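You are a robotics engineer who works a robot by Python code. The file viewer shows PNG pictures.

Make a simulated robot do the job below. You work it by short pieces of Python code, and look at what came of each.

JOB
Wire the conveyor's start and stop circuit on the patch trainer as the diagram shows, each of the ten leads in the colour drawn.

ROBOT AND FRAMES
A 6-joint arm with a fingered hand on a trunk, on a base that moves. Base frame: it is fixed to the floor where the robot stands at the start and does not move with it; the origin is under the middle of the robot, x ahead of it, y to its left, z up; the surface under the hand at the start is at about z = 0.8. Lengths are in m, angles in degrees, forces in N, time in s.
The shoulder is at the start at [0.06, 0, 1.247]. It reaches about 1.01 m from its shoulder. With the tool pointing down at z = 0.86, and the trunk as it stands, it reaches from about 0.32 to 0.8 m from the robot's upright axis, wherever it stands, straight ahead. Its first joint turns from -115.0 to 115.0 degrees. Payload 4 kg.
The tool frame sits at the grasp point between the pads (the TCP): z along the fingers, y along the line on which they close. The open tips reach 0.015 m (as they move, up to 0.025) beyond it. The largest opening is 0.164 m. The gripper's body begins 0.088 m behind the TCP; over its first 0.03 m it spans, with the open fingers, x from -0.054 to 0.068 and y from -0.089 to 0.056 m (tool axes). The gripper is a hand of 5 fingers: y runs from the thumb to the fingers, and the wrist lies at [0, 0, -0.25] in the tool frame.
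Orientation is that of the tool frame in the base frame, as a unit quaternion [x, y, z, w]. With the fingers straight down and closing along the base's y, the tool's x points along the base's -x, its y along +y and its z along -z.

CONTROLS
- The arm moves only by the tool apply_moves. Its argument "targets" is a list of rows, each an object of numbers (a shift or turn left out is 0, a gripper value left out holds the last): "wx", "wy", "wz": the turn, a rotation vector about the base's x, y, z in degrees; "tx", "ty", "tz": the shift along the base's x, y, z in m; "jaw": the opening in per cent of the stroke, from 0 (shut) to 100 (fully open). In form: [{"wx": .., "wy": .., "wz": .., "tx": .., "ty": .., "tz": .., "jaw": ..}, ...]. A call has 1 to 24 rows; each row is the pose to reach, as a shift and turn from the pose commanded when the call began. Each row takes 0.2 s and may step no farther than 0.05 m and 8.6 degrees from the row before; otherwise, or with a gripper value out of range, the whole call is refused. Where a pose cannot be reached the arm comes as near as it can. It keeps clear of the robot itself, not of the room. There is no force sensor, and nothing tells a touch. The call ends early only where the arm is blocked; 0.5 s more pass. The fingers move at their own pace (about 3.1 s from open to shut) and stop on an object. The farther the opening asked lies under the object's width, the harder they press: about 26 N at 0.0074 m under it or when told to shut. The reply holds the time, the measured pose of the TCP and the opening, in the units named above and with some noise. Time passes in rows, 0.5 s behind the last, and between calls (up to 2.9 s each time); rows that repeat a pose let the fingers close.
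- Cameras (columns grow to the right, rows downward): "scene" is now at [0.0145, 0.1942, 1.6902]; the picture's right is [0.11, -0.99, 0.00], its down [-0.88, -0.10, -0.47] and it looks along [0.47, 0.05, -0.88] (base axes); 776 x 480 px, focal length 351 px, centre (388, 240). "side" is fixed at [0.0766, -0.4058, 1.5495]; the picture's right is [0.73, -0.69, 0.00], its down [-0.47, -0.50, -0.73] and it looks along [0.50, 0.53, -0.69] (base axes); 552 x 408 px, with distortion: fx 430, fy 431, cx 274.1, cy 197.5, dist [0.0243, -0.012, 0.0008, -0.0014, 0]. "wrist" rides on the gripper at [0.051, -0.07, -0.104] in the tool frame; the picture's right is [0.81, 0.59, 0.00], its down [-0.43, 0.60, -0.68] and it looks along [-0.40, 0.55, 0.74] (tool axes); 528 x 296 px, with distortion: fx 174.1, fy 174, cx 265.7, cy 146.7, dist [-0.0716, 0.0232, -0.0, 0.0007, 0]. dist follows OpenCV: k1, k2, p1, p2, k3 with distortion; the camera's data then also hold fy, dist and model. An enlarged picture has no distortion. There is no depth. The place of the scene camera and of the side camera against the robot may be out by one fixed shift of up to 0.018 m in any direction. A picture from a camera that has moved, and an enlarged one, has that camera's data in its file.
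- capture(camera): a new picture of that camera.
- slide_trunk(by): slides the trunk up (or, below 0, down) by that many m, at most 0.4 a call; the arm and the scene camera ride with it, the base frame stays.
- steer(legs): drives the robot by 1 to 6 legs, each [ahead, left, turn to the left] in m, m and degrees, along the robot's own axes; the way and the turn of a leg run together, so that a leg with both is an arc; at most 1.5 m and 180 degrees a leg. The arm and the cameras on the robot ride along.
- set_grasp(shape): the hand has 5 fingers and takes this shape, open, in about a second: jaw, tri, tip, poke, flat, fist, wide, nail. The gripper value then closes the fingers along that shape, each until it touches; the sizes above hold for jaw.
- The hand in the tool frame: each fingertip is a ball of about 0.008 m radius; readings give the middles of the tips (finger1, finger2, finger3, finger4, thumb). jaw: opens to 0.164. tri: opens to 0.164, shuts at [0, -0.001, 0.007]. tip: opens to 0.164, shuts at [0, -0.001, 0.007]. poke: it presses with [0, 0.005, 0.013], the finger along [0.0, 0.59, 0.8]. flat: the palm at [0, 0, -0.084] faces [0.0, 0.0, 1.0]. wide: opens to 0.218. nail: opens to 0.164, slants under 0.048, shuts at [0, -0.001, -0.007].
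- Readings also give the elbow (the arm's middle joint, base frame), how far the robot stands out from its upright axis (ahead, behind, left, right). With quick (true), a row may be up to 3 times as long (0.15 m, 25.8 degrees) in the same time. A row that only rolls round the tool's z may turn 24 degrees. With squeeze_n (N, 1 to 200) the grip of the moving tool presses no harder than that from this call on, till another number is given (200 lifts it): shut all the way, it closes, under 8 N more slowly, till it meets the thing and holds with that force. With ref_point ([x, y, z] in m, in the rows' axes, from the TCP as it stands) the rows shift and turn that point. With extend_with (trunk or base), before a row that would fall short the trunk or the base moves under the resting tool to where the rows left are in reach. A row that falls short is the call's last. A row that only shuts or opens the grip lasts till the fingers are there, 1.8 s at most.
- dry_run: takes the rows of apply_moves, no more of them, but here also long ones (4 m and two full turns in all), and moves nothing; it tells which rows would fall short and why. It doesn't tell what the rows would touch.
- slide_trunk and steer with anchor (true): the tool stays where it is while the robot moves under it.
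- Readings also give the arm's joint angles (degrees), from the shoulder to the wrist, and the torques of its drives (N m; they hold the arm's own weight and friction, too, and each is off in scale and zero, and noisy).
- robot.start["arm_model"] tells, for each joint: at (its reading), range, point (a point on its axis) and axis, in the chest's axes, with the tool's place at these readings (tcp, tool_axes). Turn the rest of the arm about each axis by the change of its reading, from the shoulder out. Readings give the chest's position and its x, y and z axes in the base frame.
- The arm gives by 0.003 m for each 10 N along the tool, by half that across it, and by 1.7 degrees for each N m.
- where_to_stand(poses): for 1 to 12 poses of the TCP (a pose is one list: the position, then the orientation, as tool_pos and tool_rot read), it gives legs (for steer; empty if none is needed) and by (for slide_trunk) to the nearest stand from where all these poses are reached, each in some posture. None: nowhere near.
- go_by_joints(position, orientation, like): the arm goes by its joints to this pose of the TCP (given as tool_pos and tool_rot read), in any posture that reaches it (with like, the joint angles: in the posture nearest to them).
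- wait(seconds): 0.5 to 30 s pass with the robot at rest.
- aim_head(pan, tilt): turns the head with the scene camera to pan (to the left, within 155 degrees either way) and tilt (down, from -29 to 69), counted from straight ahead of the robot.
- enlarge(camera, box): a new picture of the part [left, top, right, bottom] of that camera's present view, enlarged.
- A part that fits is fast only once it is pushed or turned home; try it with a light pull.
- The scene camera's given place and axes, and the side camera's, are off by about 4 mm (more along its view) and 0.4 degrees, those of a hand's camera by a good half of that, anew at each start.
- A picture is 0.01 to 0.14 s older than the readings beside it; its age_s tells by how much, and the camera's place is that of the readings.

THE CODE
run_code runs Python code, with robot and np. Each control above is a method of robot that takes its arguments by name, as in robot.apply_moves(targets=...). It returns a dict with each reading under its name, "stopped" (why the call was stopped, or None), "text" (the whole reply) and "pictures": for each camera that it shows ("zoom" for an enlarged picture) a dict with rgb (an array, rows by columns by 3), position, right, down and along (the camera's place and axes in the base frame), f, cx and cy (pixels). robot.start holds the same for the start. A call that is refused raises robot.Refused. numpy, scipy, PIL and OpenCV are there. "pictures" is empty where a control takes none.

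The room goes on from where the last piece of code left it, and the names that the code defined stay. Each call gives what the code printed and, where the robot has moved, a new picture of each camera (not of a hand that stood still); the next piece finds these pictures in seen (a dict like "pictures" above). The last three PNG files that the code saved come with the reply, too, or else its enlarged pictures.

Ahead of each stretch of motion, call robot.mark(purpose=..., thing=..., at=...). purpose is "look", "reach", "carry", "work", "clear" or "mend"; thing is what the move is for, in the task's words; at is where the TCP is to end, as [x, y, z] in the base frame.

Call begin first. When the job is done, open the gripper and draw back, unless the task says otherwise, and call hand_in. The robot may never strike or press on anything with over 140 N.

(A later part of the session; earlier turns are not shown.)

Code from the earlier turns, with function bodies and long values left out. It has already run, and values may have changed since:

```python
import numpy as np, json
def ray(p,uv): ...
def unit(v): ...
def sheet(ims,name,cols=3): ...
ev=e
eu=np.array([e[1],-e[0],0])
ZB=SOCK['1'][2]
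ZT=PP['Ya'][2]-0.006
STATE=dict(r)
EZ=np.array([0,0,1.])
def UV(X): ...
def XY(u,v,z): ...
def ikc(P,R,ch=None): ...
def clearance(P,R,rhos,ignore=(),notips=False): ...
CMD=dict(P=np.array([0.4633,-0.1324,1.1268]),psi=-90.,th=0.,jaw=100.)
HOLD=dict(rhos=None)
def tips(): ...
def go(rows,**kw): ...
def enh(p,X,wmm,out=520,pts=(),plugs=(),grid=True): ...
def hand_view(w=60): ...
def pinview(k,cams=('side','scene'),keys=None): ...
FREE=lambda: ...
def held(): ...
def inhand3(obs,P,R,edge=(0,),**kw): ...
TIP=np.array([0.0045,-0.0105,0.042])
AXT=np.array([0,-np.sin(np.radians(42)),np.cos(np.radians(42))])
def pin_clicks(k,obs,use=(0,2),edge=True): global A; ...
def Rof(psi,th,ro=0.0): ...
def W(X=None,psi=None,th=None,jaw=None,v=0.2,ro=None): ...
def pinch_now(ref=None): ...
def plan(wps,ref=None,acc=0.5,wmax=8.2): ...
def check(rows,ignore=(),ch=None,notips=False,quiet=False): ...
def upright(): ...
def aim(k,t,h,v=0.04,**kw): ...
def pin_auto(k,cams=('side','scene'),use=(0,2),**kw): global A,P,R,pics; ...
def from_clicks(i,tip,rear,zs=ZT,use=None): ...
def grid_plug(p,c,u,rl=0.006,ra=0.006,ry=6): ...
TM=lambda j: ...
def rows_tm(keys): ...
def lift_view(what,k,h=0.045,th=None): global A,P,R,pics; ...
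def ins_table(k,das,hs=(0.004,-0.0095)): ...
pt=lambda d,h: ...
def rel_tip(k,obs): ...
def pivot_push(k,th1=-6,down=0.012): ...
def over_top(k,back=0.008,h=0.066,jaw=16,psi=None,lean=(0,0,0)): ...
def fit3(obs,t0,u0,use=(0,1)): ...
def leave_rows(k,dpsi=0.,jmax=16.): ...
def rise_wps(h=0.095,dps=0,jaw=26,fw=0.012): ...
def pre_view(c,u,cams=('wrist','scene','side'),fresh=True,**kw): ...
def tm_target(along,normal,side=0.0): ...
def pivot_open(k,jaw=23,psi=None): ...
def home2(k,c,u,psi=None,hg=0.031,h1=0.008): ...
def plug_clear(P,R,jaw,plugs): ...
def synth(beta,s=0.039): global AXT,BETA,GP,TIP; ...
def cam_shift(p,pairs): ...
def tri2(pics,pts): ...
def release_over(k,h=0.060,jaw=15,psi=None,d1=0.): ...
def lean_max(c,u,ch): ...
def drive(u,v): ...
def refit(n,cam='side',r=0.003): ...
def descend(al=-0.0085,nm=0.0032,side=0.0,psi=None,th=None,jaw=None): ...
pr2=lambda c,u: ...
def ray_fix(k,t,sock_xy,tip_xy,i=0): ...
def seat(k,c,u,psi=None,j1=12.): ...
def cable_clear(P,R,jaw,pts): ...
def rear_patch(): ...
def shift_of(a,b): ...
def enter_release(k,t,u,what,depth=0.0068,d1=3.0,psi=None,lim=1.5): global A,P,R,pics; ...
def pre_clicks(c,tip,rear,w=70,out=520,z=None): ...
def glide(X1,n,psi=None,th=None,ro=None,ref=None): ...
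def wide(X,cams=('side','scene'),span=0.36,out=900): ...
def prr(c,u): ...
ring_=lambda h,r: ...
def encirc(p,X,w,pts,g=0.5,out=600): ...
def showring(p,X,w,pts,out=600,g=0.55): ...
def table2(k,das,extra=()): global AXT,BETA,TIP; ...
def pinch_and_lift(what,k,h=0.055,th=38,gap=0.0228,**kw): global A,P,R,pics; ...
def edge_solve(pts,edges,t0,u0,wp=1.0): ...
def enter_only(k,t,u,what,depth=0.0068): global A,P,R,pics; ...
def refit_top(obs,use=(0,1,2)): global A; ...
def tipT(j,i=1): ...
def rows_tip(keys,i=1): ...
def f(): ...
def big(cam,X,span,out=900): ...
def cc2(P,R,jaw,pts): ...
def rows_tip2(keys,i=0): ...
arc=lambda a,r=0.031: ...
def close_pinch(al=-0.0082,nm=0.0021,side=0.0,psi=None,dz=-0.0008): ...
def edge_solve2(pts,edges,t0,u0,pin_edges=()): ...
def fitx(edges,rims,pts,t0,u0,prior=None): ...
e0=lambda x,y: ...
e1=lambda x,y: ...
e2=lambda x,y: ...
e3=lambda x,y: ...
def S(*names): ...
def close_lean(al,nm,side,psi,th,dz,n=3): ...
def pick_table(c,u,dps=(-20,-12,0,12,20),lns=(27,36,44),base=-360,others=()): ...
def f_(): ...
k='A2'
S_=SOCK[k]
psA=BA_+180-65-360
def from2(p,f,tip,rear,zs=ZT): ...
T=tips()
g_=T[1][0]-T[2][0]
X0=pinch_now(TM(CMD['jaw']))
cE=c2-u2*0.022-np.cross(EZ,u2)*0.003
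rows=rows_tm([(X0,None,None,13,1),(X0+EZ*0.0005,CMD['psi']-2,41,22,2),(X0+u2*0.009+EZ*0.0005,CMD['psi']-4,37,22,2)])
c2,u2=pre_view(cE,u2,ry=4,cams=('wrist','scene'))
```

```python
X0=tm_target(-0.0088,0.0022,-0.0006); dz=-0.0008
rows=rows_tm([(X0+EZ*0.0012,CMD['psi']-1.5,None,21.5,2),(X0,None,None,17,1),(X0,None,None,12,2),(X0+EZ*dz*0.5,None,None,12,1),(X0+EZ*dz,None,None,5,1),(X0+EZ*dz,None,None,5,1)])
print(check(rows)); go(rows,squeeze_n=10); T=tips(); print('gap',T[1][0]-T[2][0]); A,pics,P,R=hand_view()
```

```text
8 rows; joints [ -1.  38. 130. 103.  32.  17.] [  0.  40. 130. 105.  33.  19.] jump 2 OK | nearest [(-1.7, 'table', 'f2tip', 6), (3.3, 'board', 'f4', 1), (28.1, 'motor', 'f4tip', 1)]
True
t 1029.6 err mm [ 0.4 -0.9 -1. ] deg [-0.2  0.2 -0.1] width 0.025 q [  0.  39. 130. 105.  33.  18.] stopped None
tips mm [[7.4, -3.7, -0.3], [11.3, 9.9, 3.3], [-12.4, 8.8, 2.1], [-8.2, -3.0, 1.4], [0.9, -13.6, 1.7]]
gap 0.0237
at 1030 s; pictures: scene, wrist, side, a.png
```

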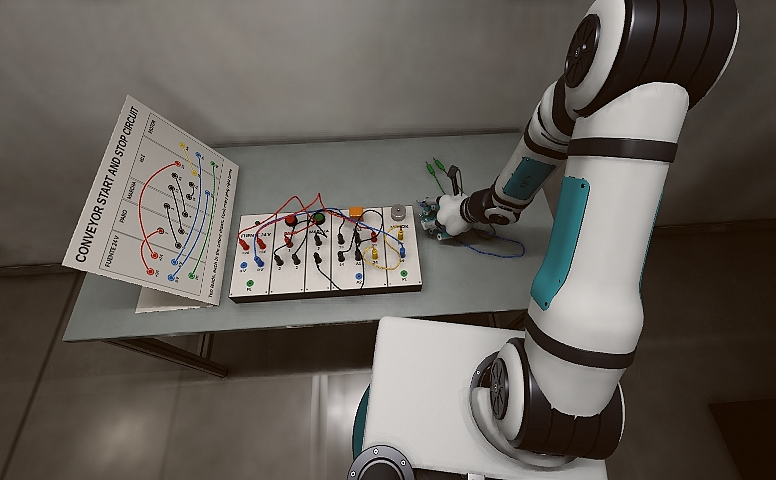

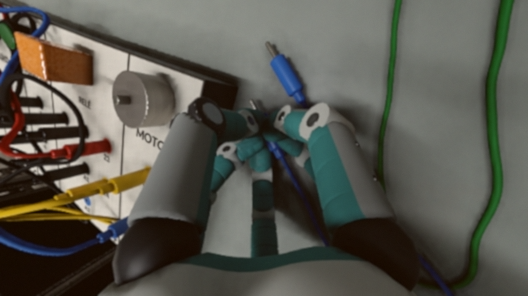

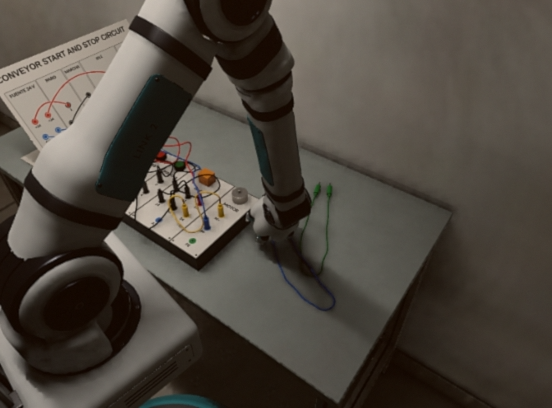

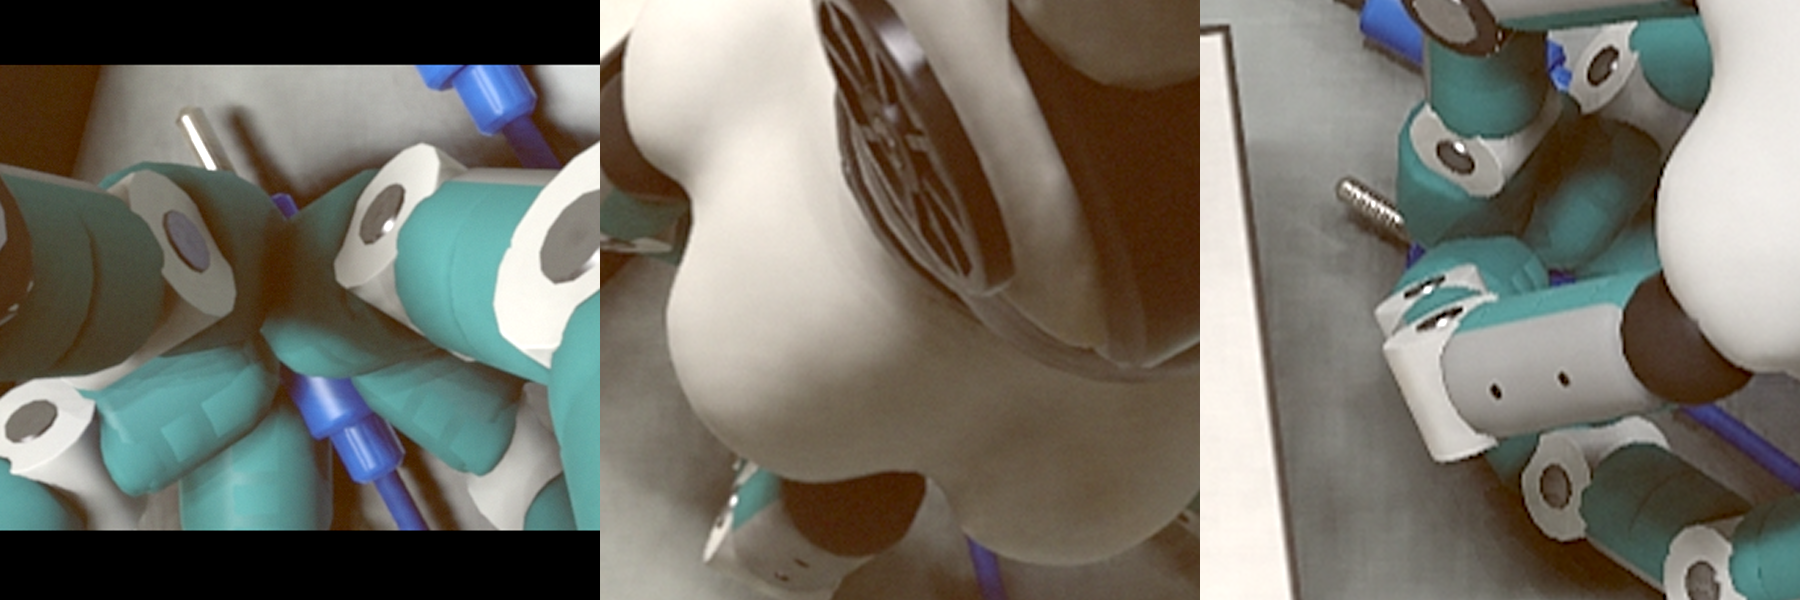

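```python
t,u=inhand3([(0,(189,111),0),(0,(378,472),0.053)],P,R,edge=(),beta=(53,3),sp=(0.040,0.002),ax=(0,0.1)); RE=TIP-AXT*0.053
print(np.round(UV(t)-[0,0,ZT],4),np.round(UV(u),3))
HOLD['rhos']=np.array(STATE['fingertips']); t0=pinch_now(TIP)
rows=plan([W(t0+EZ*0.02-u2*0.003,v=0.06),W(t0+EZ*0.055-eu*0.012-ev*0.003,th=30,psi=CMD['psi']+3,v=0.1)],ref=TIP); check(rows)
robot.mark(purpose='carry',thing='second blue lead, first plug, to socket A2',at=[float(x) for x in S_+EZ*0.03]); go(rows); T=tips(); HOLD['rhos']=T; print('gap',T[1][0]-T[2][0])
A,pics,P,R=hand_view()
```

```text
tip [  0.2 -21.9  28.8] axis [ 0.01  -0.801  0.598] beta 53.3 pinch from tip 40.7 off axis 2.2 thumb behind tip 22.8 [ 0.01  0.03 -0.02 -0.02 -0.1  -0.06  0.02  0.07  0.02]
[0.5617 0.0322 0.0086] [ 0.649  0.761 -0.   ]
4 rows; joints [ -2.  27. 131.  79.  27.  19.] [  1.  38. 132. 103.  33.  44.] jump 12 OK | nearest [(11.9, 'table', 'f2tip', 0), (19.8, 'board', 'f4', 0), (44.5, 'motor', 'f5', 0)]
t 1031.3 err mm [ 3.5 -1.3 -1.9] deg [-0.   0.3 -0.2] width 0.0186 q [ -2.  27. 132.  77.  27.  46.] stopped None
tips mm [[6.9, -1.9, 1.9], [12.4, 9.5, 5.4], [-11.3, 9.2, 4.1], [-7.6, -3.4, 2.5], [-0.5, -12.7, 4.1]]
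gap 0.0237
at 1032 s; pictures: scene, wrist, side, a.png
```

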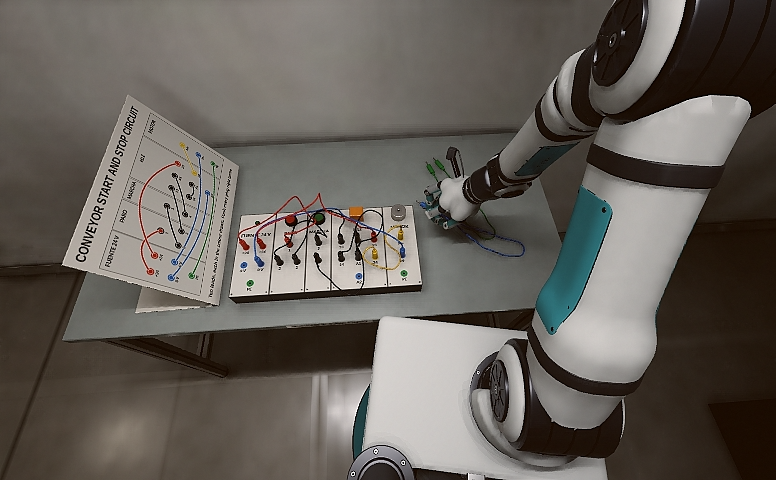

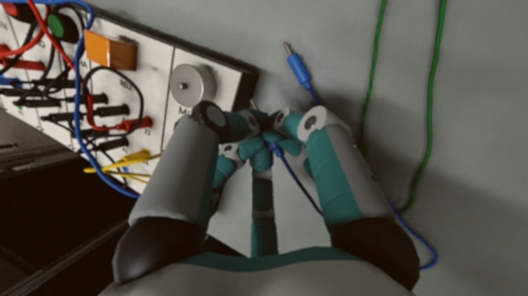

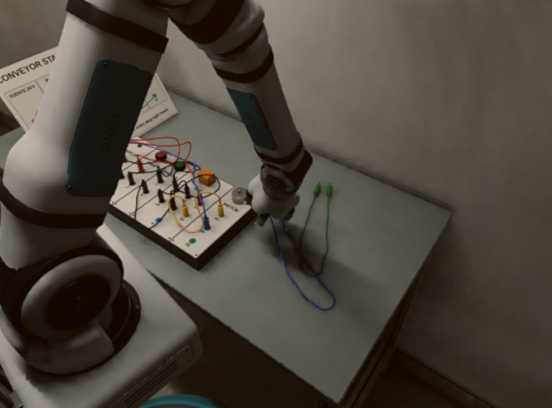

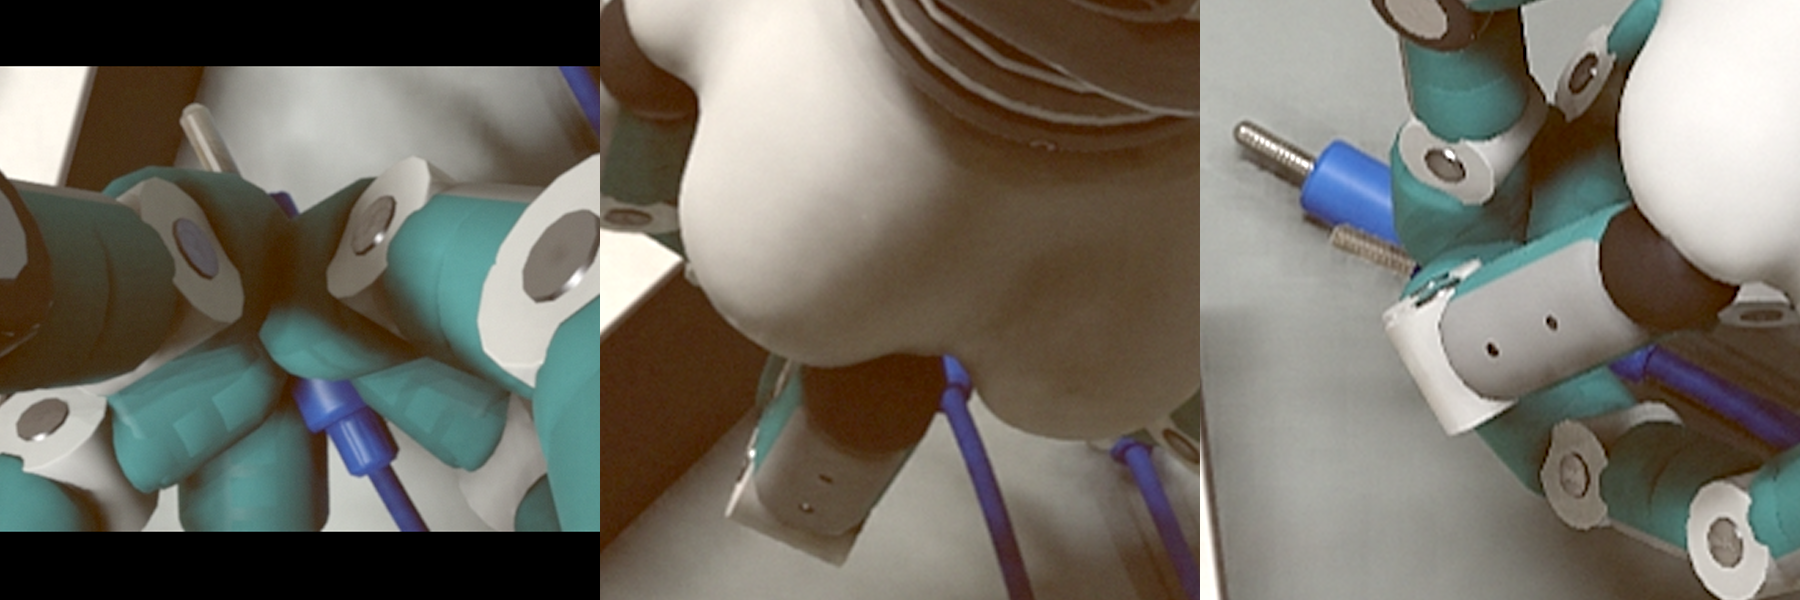

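```python
t,u=inhand3([(0,(190,107),0),(0,(372,465),0.053)],P,R,edge=(),beta=(49,3),sp=(0.040,0.002),ax=(0,0.1)); RE=TIP-AXT*0.053
print(np.round(UV(pinch_now(TIP))-[0,0,ZB],3))
wps=[W(XY(0.50,0.032,ZB+0.045),psi=-282,th=15,v=0.15),W(XY(0.42,0.06,ZB+0.063),psi=-262,th=-9,v=0.15),W(XY(0.378,0.16,ZB+0.055),psi=-240,th=-38,v=0.12),W(S_+EZ*0.012,psi=psA,th=-47.5,ro=0,v=0.08)]
rows=plan(wps,ref=TIP,wmax=7); ok=check(rows)
if ok and held():
    go(rows); tips()
    A,pics,P,R,t,u=pinview(k,keys=FREE(),cams=('side',)); wide(XY(0.45,0.08,ZB),span=0.55)
```

```text
tip [ -0.3 -21.4  31.3] axis [-0.013 -0.742  0.67 ] beta 47.9 pinch from tip 40.6 off axis -0.9 thumb behind tip 24.7 [-0.   -0.01  0.02  0.01  0.07 -0.1  -0.03  0.06 -0.07]
[0.55  0.031 0.016]
17 rows; joints [-73.  10. 115. -40.  26.  56.] [ -3.  39. 136.  65.  66. 158.] jump 17 OK | nearest [(24.4, 'board', 'f5', 16), (24.9, 'plug 14', 'f1', 16), (26.0, 'plug A1b', 'f2tip', 16)]
tips mm [[6.9, -1.9, 1.9], [12.4, 9.5, 5.4], [-11.3, 9.2, 4.1], [-7.6, -3.4, 2.5], [-0.5, -12.7, 4.1]]
t 1037.5 err mm [ 1.7 -1.7 -0.2] deg [-0.2 -0.1 -0.1] width 0.0119 q [-73.  39. 115. -40.  66. 158.] stopped None
tips mm [[7.0, -1.6, 3.6], [11.6, 9.4, 7.7], [-11.8, 8.9, 6.7], [-7.2, -2.8, 3.1], [0.0, -12.8, 6.0]]
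wrist A2(-0.2,-3.8|8.2,48)
 -> [ 0.25 -1.41 -0.4  -0.16 -0.02 -0.03] rms 0.05
true-cmd [ 0.9 -0.1  0.5] tip-socket [ 0.74 -0.16 12.54] axis [-0.0185 -0.0041 -0.9998]
at 1037 s; pictures: scene, wrist, side, a.png, w.png
```

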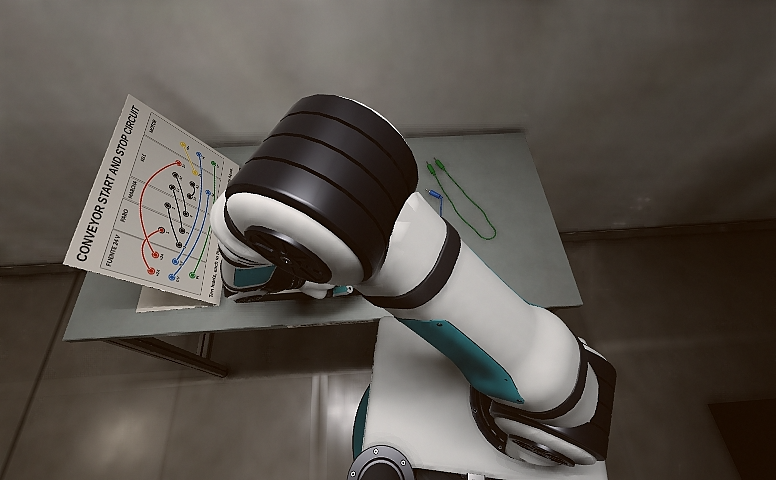

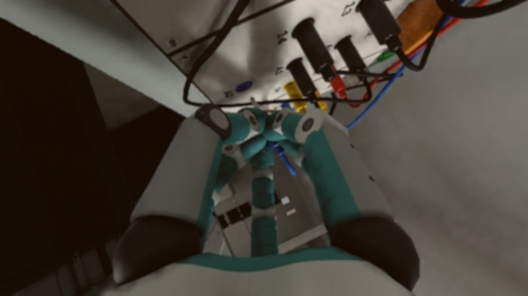

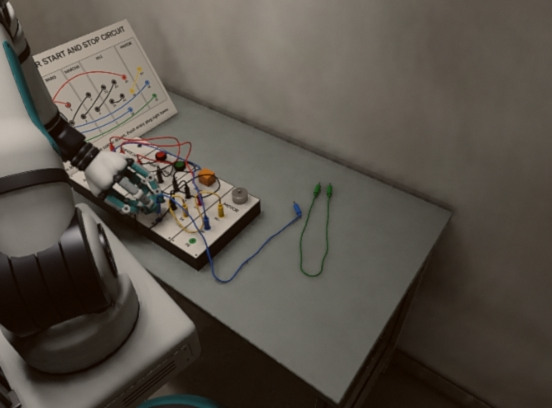

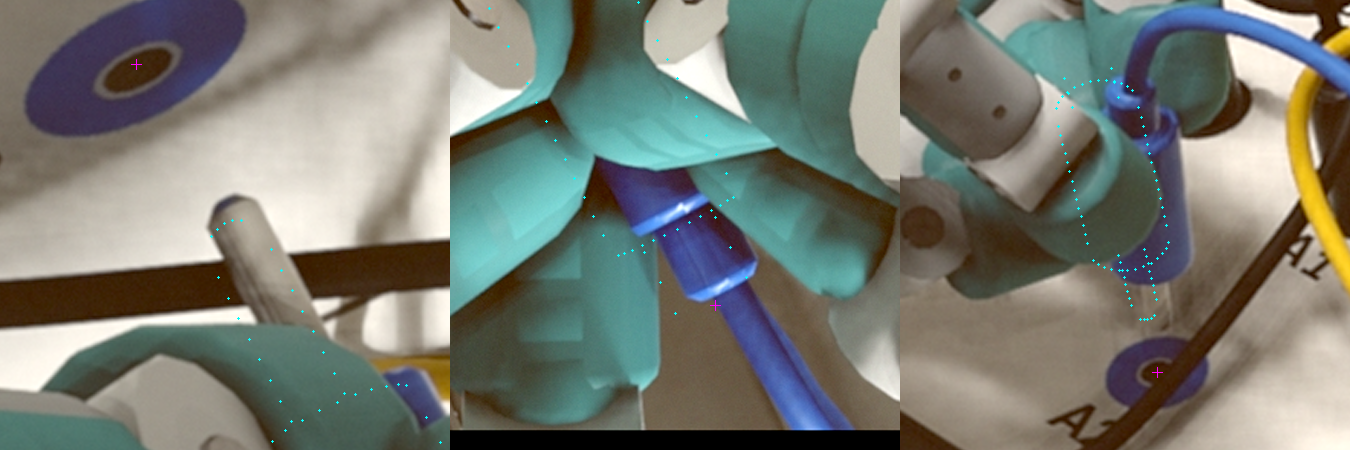

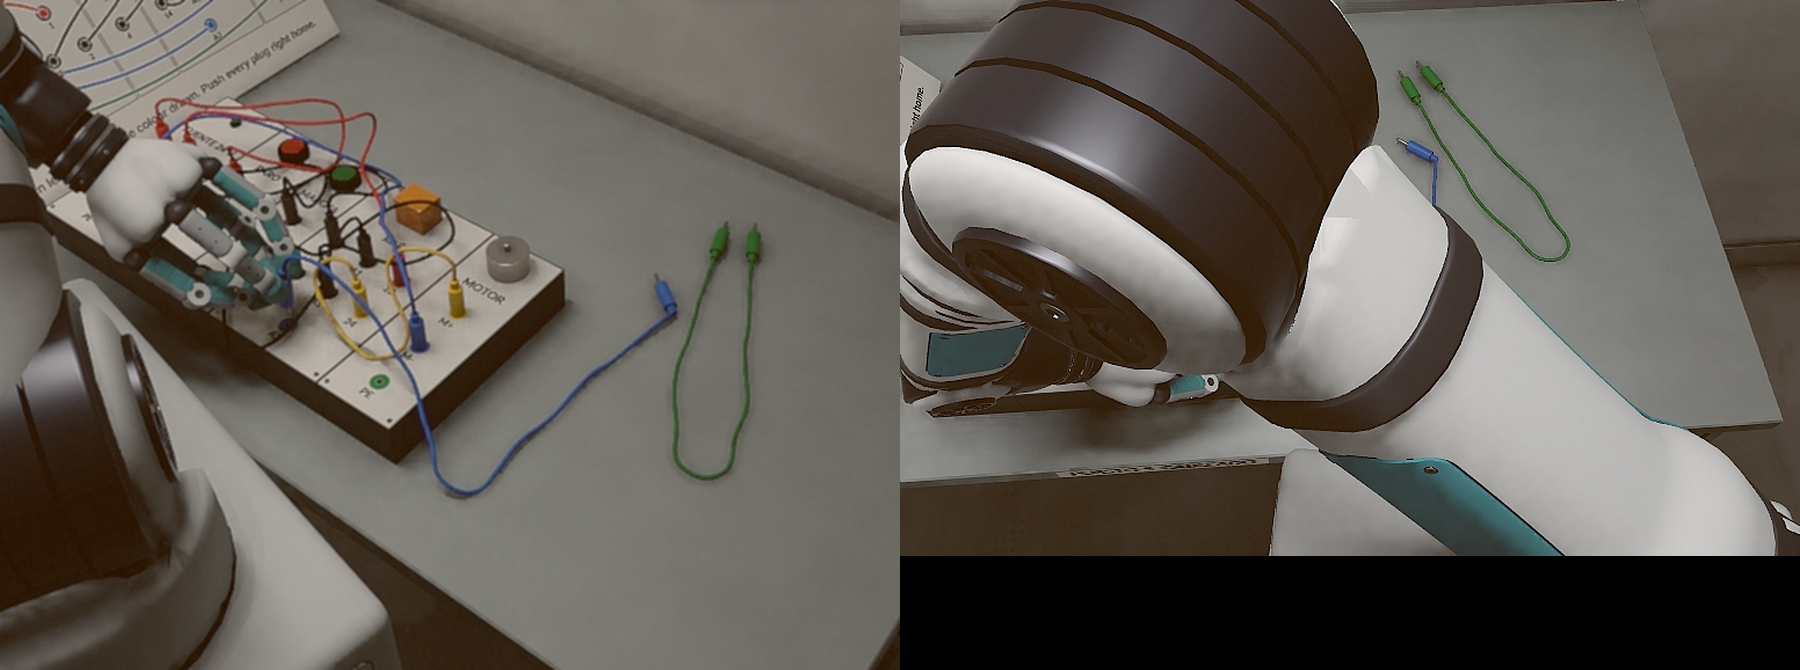

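```python
t,u=pin_clicks(k,[(0,(231,202),0),(1,(272,283),0.053),(2,(256,327),0),(2,(229,90),0.053)],use=(0,1,2))
```

```text
tip [ -0.1 -21.7  33.5] axis [ 0.01  -0.807  0.59 ] beta 53.8 pinch from tip 40.4 off axis 3.0 thumb behind tip 23.4 [-0.37  0.19 -0.16 -0.26  0.25 -0.42 -0.   -0.06  0.06 -0.06  0.01  0.02  0.12]
tip-socket [ 1.64 -1.19 10.83] [-0.059  0.094 -0.994]
tip [ -0.1 -21.9  33.9] axis [ 0.008 -0.806  0.592] beta 53.7 pinch from tip 40.8 off axis 3.1 thumb behind tip 23.8 ([25, 23, 50], 0.077)
tip-socket [ 1.81 -1.29 10.47] axis [-0.059  0.091 -0.994]
at 1037 s; pictures: a.png
```

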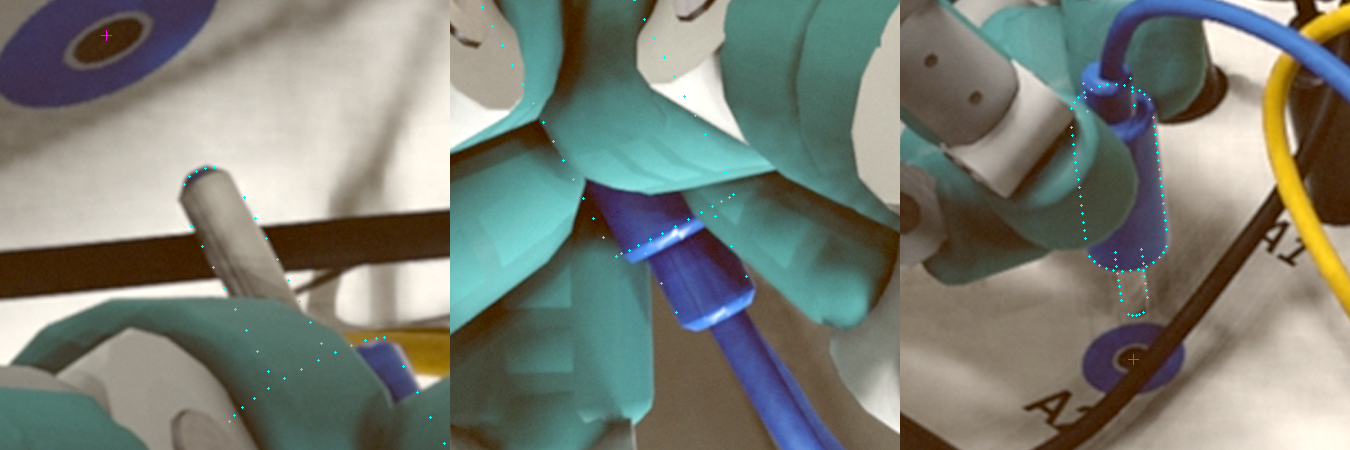

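```python
def plane(p,f,a,b):
    o,d1=ray(p,f(a)); _,d2=ray(p,f(b)); n=unit(np.cross(d1,d2)); return o,n
o1,n1=plane(pics[0],A[0][1],(0,272),(450,235))
for xy in ((160,440),(205,403),(240,360),(290,305),(350,230)):
    o,d=ray(pics[2],A[2][1](xy)); X=o+d*((o1-o)@n1)/(d@n1); print(np.round(UV(X-S_)*1e3,1))
for th_ in (-47.5,-50,-52):
    R_=Rof(psA,th_); print(th_,clearance(S_-EZ*0.0075-R_@TIP,R_,np.array(STATE['fingertips']),ignore=('table',))[:3],np.round(ikc(S_-R_@TIP,R_)))
```

```text
[-21.6  -8.2   5.1]
[-13.4 -10.    7.6]
[ -5.4 -10.2  10.6]
[  5.3 -10.9  14.5]
[ 19.3 -11.   19.9]
-47.5 [(np.float64(8.2), 'board', 'f5'), (np.float64(18.5), 'plug 14', 'f1'), (np.float64(21.1), 'plug A1b', 'f2tip')] [-73.  41.   0. 115. -40.  65. 158.]
-50 [(np.float64(5.1), 'board', 'f5'), (np.float64(19.4), 'plug 14', 'f1'), (np.float64(22.0), 'plug A1b', 'f2tip')] [-74.  42.   0. 113. -41.  67. 159.]
-52 [(np.float64(2.6), 'board', 'f5'), (np.float64(20.0), 'plug 14', 'f1'), (np.float64(22.8), 'plug A1b', 'f2tip')] [-74.  44.   0. 112. -41.  69. 160.]
at 1037 s; pictures: none, as the robot has not moved
```

```python
RE=TIP-AXT*0.053
rows=aim(k,t,0.004,th=-49.5,ro=0.3,v=0.03); check(rows); go(rows); tips()
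t,u=pin_auto(k,cams=('side',),use=(0,1,2))
```

```text
2 rows; joints [-74.  40. 113. -40.  66. 158.] [-73.  42. 114. -40.  67. 159.] jump 2 OK | nearest [(15.5, 'board', 'f5', 1), (23.2, 'plug 14', 'f1', 1), (25.8, 'plug A1b', 'f2tip', 0)]
t 1038.4 err mm [ 1.9 -1.2  0.2] deg [-0.3 -0.  -0.1] width 0.01 q [-74.  41. 114. -40.  67. 159.] stopped None
tips mm [[7.0, -1.6, 3.6], [11.0, 9.0, 6.9], [-11.8, 8.9, 6.7], [-7.6, -2.5, 3.5], [0.3, -11.6, 6.3]]
wrist A2(1.4,-7.0|8.5,47)
 -> [-0.59 -1.89 -0.53 -0.2   0.07  0.  ] rms 0.06
true-cmd [0.5 0.2 0.7] tip-socket [-0.19  0.31  4.21] axis [-0.0379  0.0604 -0.9975]
tip [ -0.4 -21.5  35.8] axis [ 0.007 -0.8    0.6  ] beta 53.1 pinch from tip 41.8 off axis 4.9 thumb behind tip 25.6 ([26, 25, 52], 0.114)
tip-socket [ 0.53 -1.31  3.22] axis [-0.033  0.051 -0.998]
at 1039 s; pictures: scene, wrist, side, a.png
```

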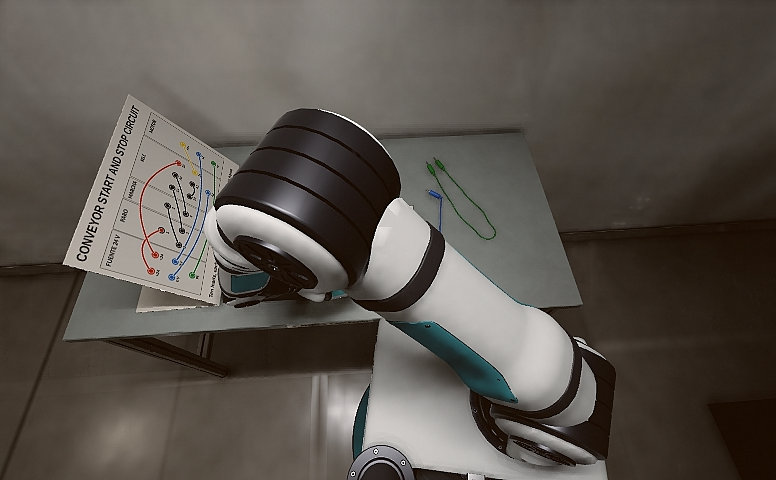

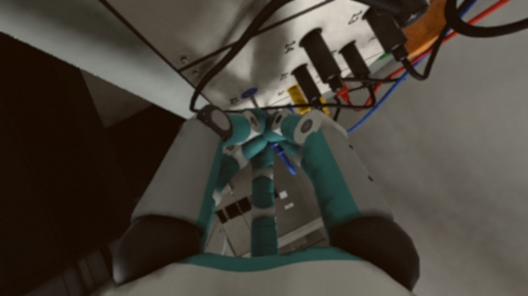

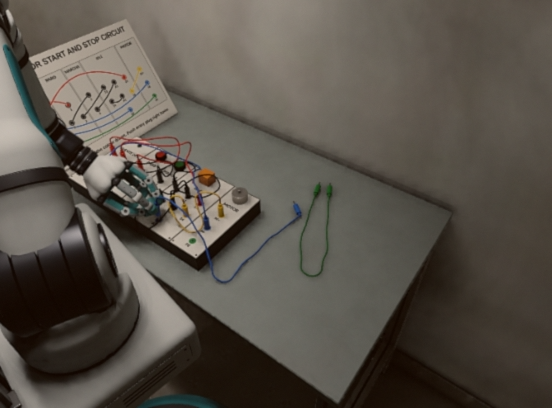

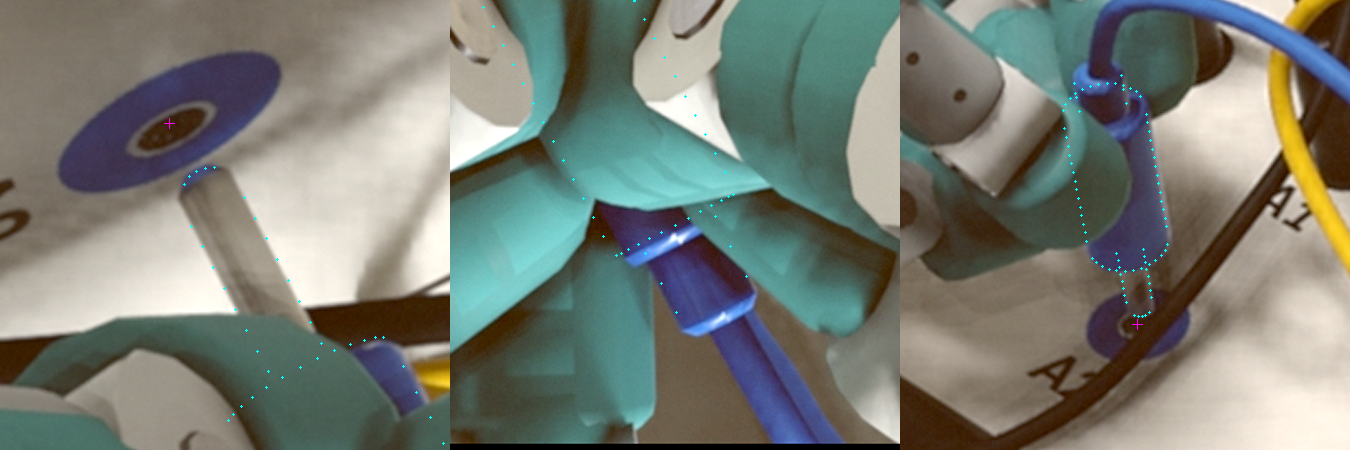

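```python
t2=rel_tip(k,[(0,(171,129),(201,173)),(2,(237,325),(239,314))])
t3=(t+t2)/2; print(np.round((t3-S_)*1e3,2))
res=enter_only(k,t3,u,'blue plug',depth=0.0072)
```

```text
tip-socket [ 0.55 -0.98  3.08] [-0.2   0.    0.12 -0.16]
[ 0.54 -1.14  3.15]
4 rows; joints [-74.  42. 113. -40.  66. 159.] [-74.  43. 113. -40.  67. 159.] jump 1 OK | nearest [(5.3, 'board', 'f5', 3), (21.6, 'plug 14', 'f1', 2), (24.4, 'plug A1b', 'f2tip', 2)]
t 1039.8 err mm [ 0.5 -1.1  1.7] deg [-0.5 -0.3 -0.2] width 0.0083 q [-74.  43. 113. -40.  67. 159.] stopped None
plug shift in the fingers (mm) [2.9 3.1] 0.96
tips mm [[10.8, -2.4, 6.8], [10.8, 13.4, 7.8], [-10.5, 11.9, 8.6], [-11.2, -3.6, 5.9], [-0.1, -13.0, 6.9]]
wrist A2(-0.0,-2.7|8.2,39)
 -> [ 0.21 -0.75 -0.18 -0.09 -0.02 -0.01] rms 0.07
true-cmd [0.2 0.7 3.4] tip-socket [-1.19  1.59 -4.36] axis [-0.0307  0.0461 -0.9985]
at 1040 s; pictures: scene, wrist, side, a.png
```

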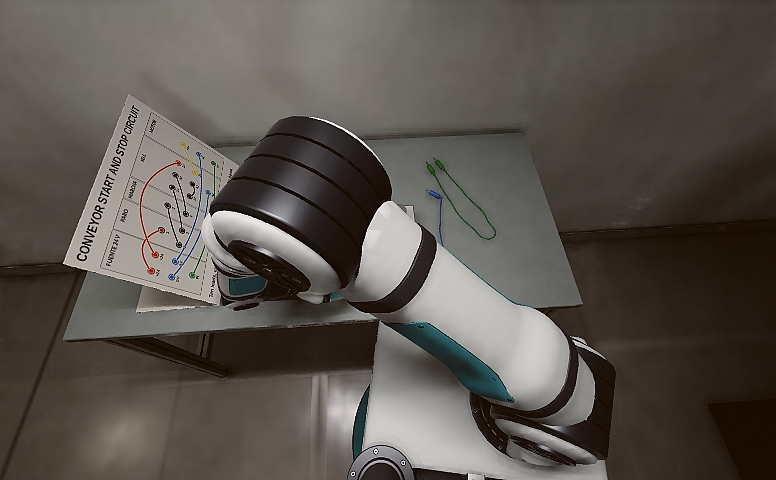

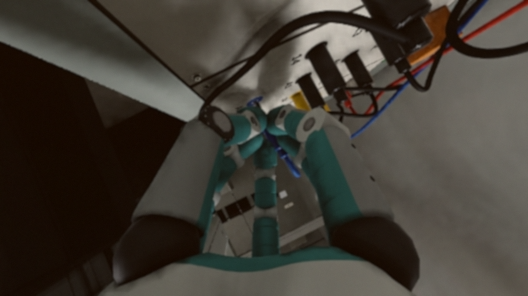

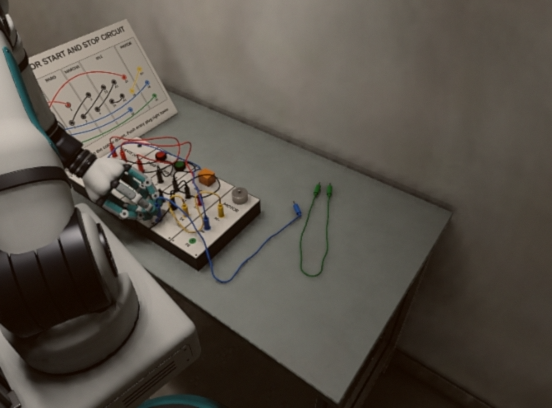

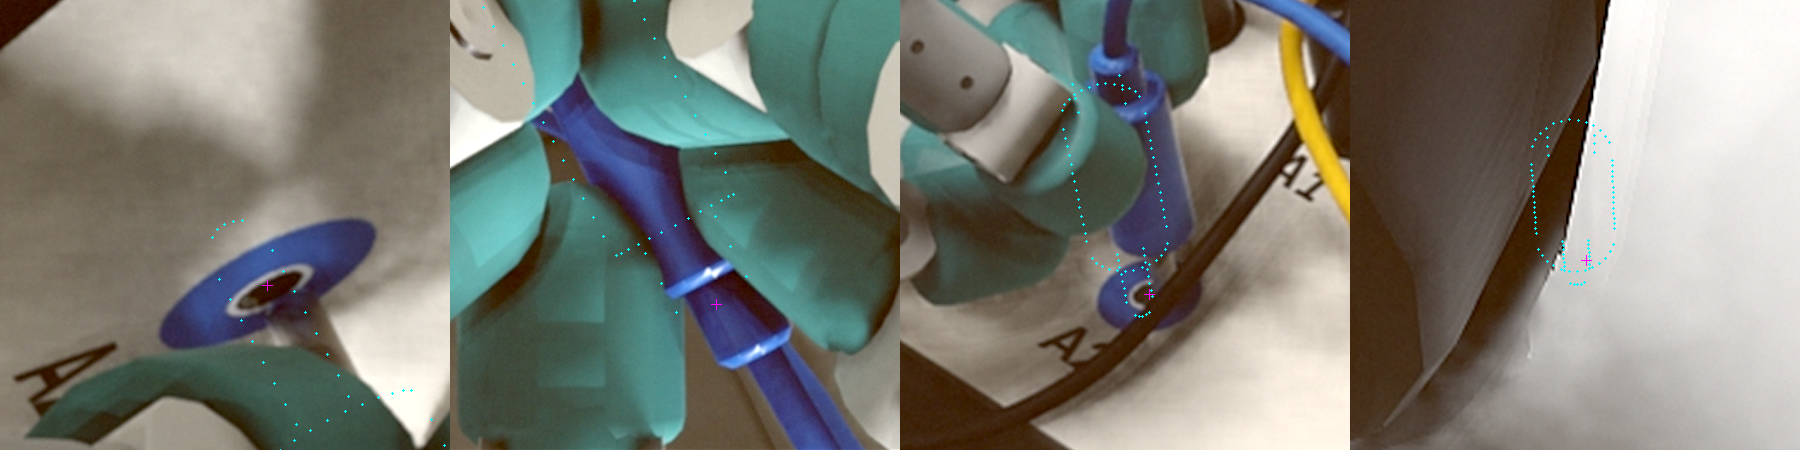

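```python
pk_=list(pics); Ak=list(A)
B=enh(pics[0],S_+EZ*0.002,20,out=800); C=enh(pics[2],S_+EZ*0.025,55,out=800); sheet([B[0],C[0]],'b.png',2)
t,u=pin_clicks(k,[(0,(292,313),0),(1,(306,350),0.053),(2,(215,62),0.053)],use=(0,1,2))
print(np.round(UV(t-S_)*1e3,2),np.round(UV(u),3))
```

```text
tip [ -1.8 -12.7  38.6] axis [-0.006 -0.763  0.646] beta 49.8 pinch from tip 39.0 off axis 6.8 thumb behind tip 20.3 [-0.01 -0.03 -0.48 -0.08  0.2  -0.48  0.27  0.06 -0.01 -0.05 -0.07]
tip-socket [ 2.16 -5.57  0.59] [-0.007 -0.009 -1.   ]
tip [ -1.3 -13.8  38.1] axis [-0.002 -0.774  0.634] beta 50.7 pinch from tip 39.4 off axis 6.4 thumb behind tip 20.4 ([13, 27, 49], 0.12)
tip-socket [ 1.94 -4.41  0.05] axis [-0.013  0.006 -1.   ]
[ 1.11 -4.69  0.05] [-0.012  0.009 -1.   ]
at 1040 s; pictures: b.png, a.png
```

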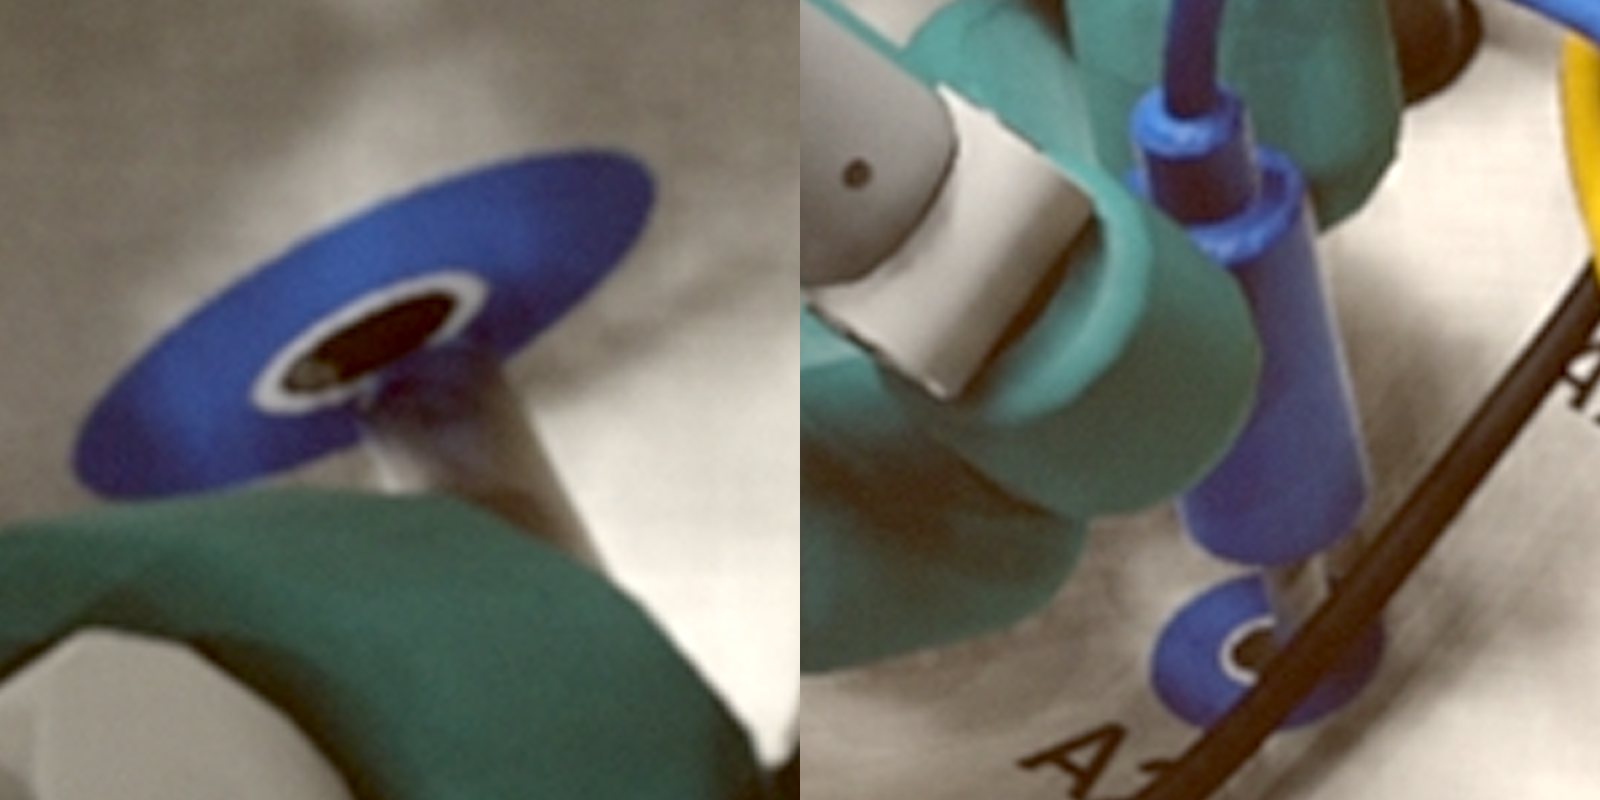

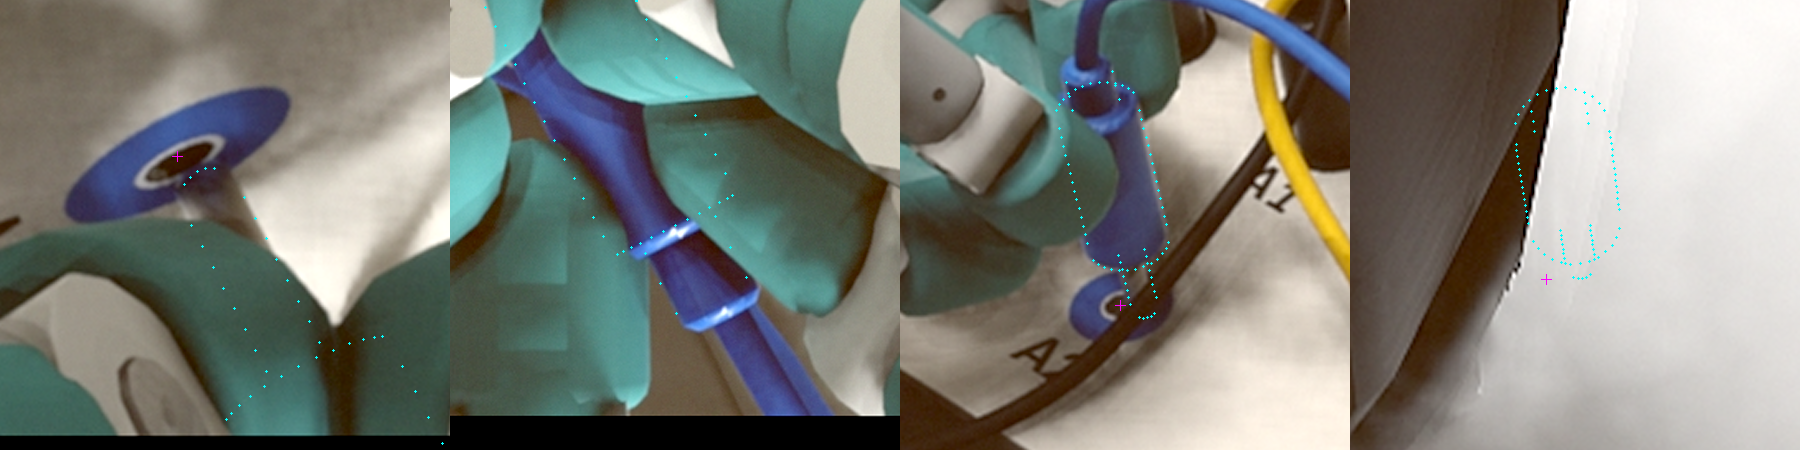

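```python
P0=CMD['P'].copy()
rows=[dict(CMD,P=P0+EZ*0.003),dict(CMD,P=P0+EZ*0.006+ev*0.0005),dict(CMD,P=P0+EZ*0.0076+ev*0.0023)]
robot.mark(purpose='mend',thing='blue plug that missed socket A2: lift it and line it up again',at=[float(x) for x in rows[-1]['P']])
go(rows); tips()
A,pics,P,R,t,u=pinview(k,keys=FREE(),cams=('side',))
```

```text
t 1040.9 err mm [ 1.2 -2.2 -0.4] deg [-0.1 -0.  -0.2] width 0.0077 q [-74.  42. 113. -40.  68. 158.] stopped None
tips mm [[10.6, -4.2, 6.4], [10.3, 10.8, 6.6], [-9.9, 10.1, 8.6], [-11.4, -3.9, 5.6], [-0.1, -13.0, 6.9]]
wrist A2(1.3,-5.4|8.3,45)
 -> [-0.55 -1.28 -0.37 -0.15  0.06  0.01] rms 0.05
true-cmd [ 1.4 -1.2  0.4] tip-socket [ 2.65 -3.87  4.54] axis [-0.0148  0.0115 -0.9998]
at 1041 s; pictures: scene, wrist, side, a.png
```

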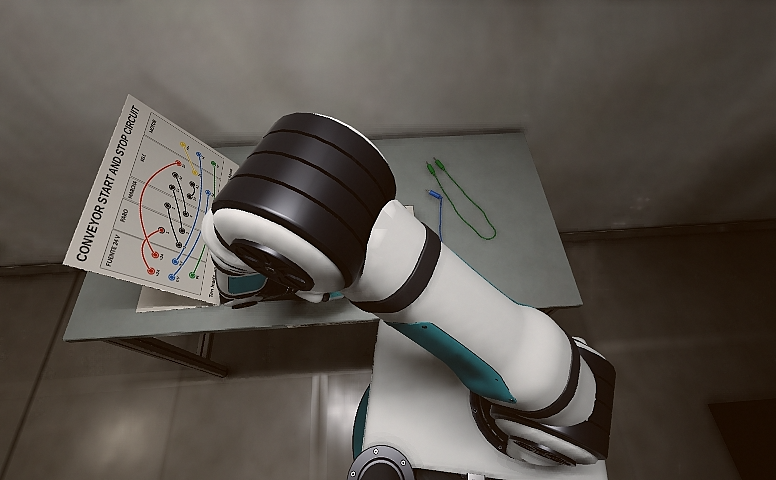

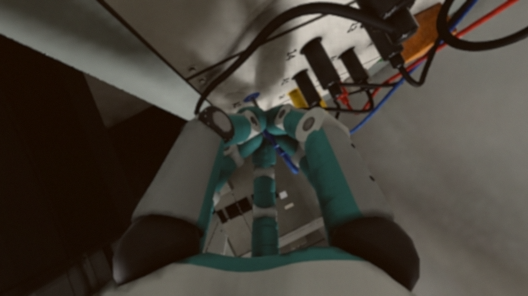

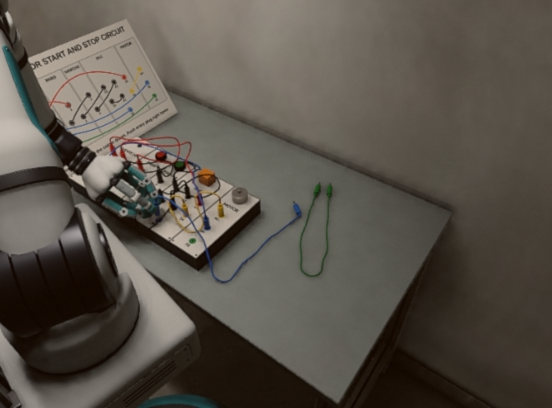

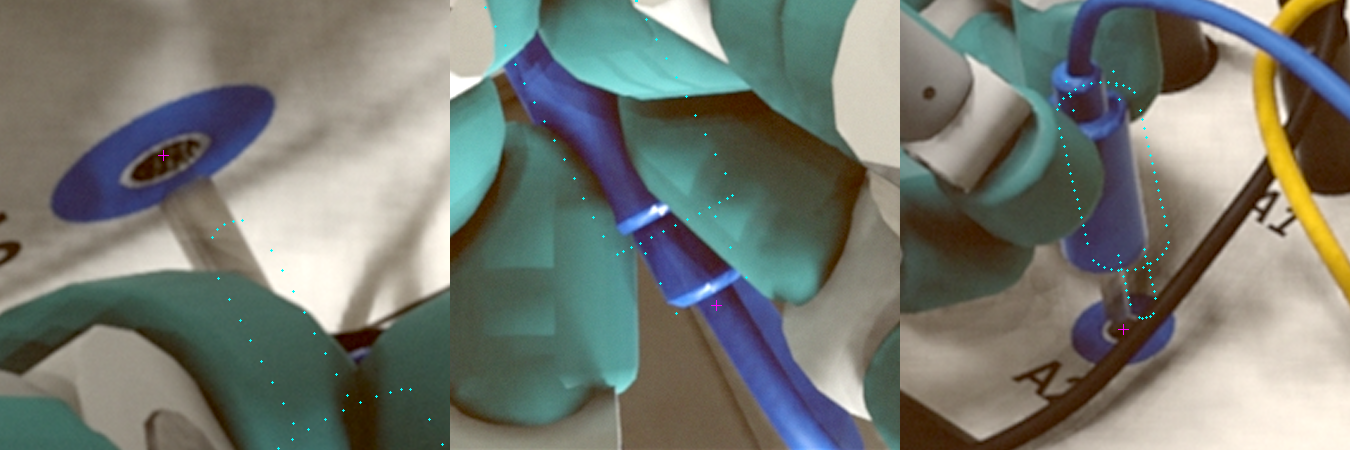

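```python
t2=rel_tip(k,[(0,(165,160),(184,186)),(2,(223,329),(221,316))])
t,u=pin_clicks(k,[(0,(184,186),0),(1,(255,288),0.053),(2,(221,316),0),(2,(177,72),0.053)],use=(0,1,2))
print(np.round(UV(t-S_)*1e3,2),np.round(UV(u),3))
```

```text
tip-socket [0.33 0.45 2.28] [ 0.1  -0.   -0.06  0.08]
tip [ -0.8 -18.3  35.6] axis [-0.013 -0.796  0.605] beta 52.7 pinch from tip 39.9 off axis 4.9 thumb behind tip 21.7 [ 0.12  0.14  0.2  -0.16 -0.05 -0.02 -0.12  0.25  0.15 -0.24 -0.02 -0.01  0.04]
tip-socket [0.28 0.34 2.69] [-0.045  0.035 -0.998]
tip [ -1.  -18.7  35.7] axis [-0.021 -0.793  0.608] beta 52.5 pinch from tip 40.3 off axis 4.5 thumb behind tip 22.1 ([20, 19, 52], 0.083)
tip-socket [0.04 0.43 2.33] axis [-0.05   0.026 -0.998]
[0.12 0.41 2.33] [-0.044  0.035 -0.998]
at 1041 s; pictures: a.png
```

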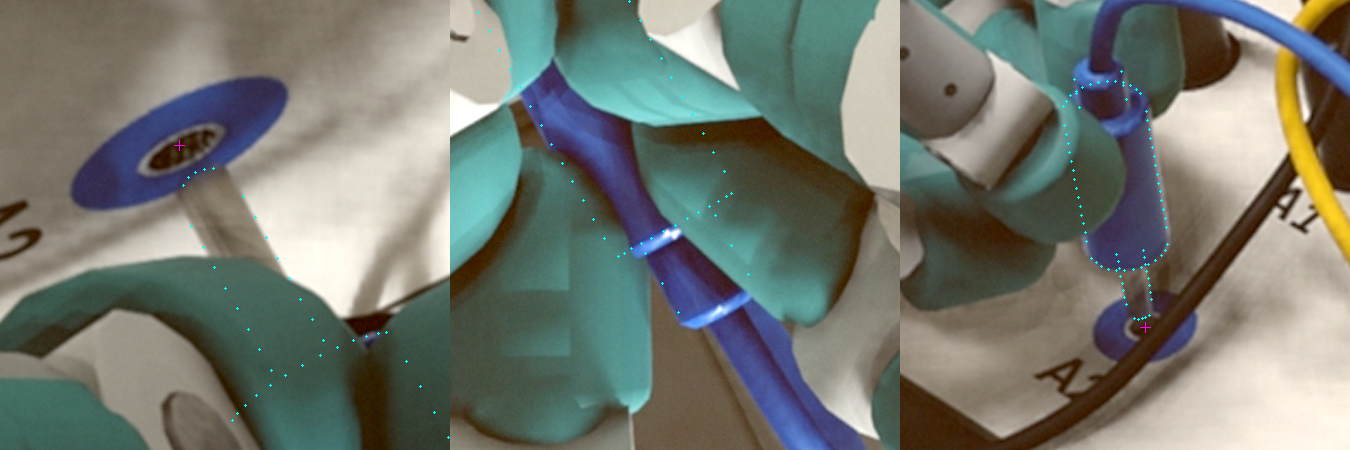

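```python
t3=(t+t2)/2-ev*0.0003
res=enter_only(k,t3,u,'blue plug',depth=0.0075)
```

```text
4 rows; joints [-74.  43. 112. -40.  66. 159.] [-74.  44. 112. -40.  67. 159.] jump 1 OK | nearest [(3.4, 'board', 'f5', 3), (23.1, 'plug 4', 'f1', 3), (23.3, 'plug 14', 'f1', 2)]
t 1042.3 err mm [ 0.7 -1.2 -1.2] deg [-0.3 -0.2 -0.2] width 0.0077 q [-74.  43. 112. -40.  67. 159.] stopped None
plug shift in the fingers (mm) [0.3 0.3] 0.96
tips mm [[10.6, -4.2, 6.4], [10.3, 10.8, 6.6], [-9.9, 10.1, 8.6], [-11.4, -3.9, 5.6], [-0.1, -13.0, 6.9]]
wrist 
 -> [0. 0. 0. 0. 0. 0.] rms None
true-cmd [-0.  -0.2  3. ] tip-socket [-2.99  1.78 -4.83] axis [-0.0506  0.0208 -0.9985]
at 1042 s; pictures: scene, wrist, side, a.png
```

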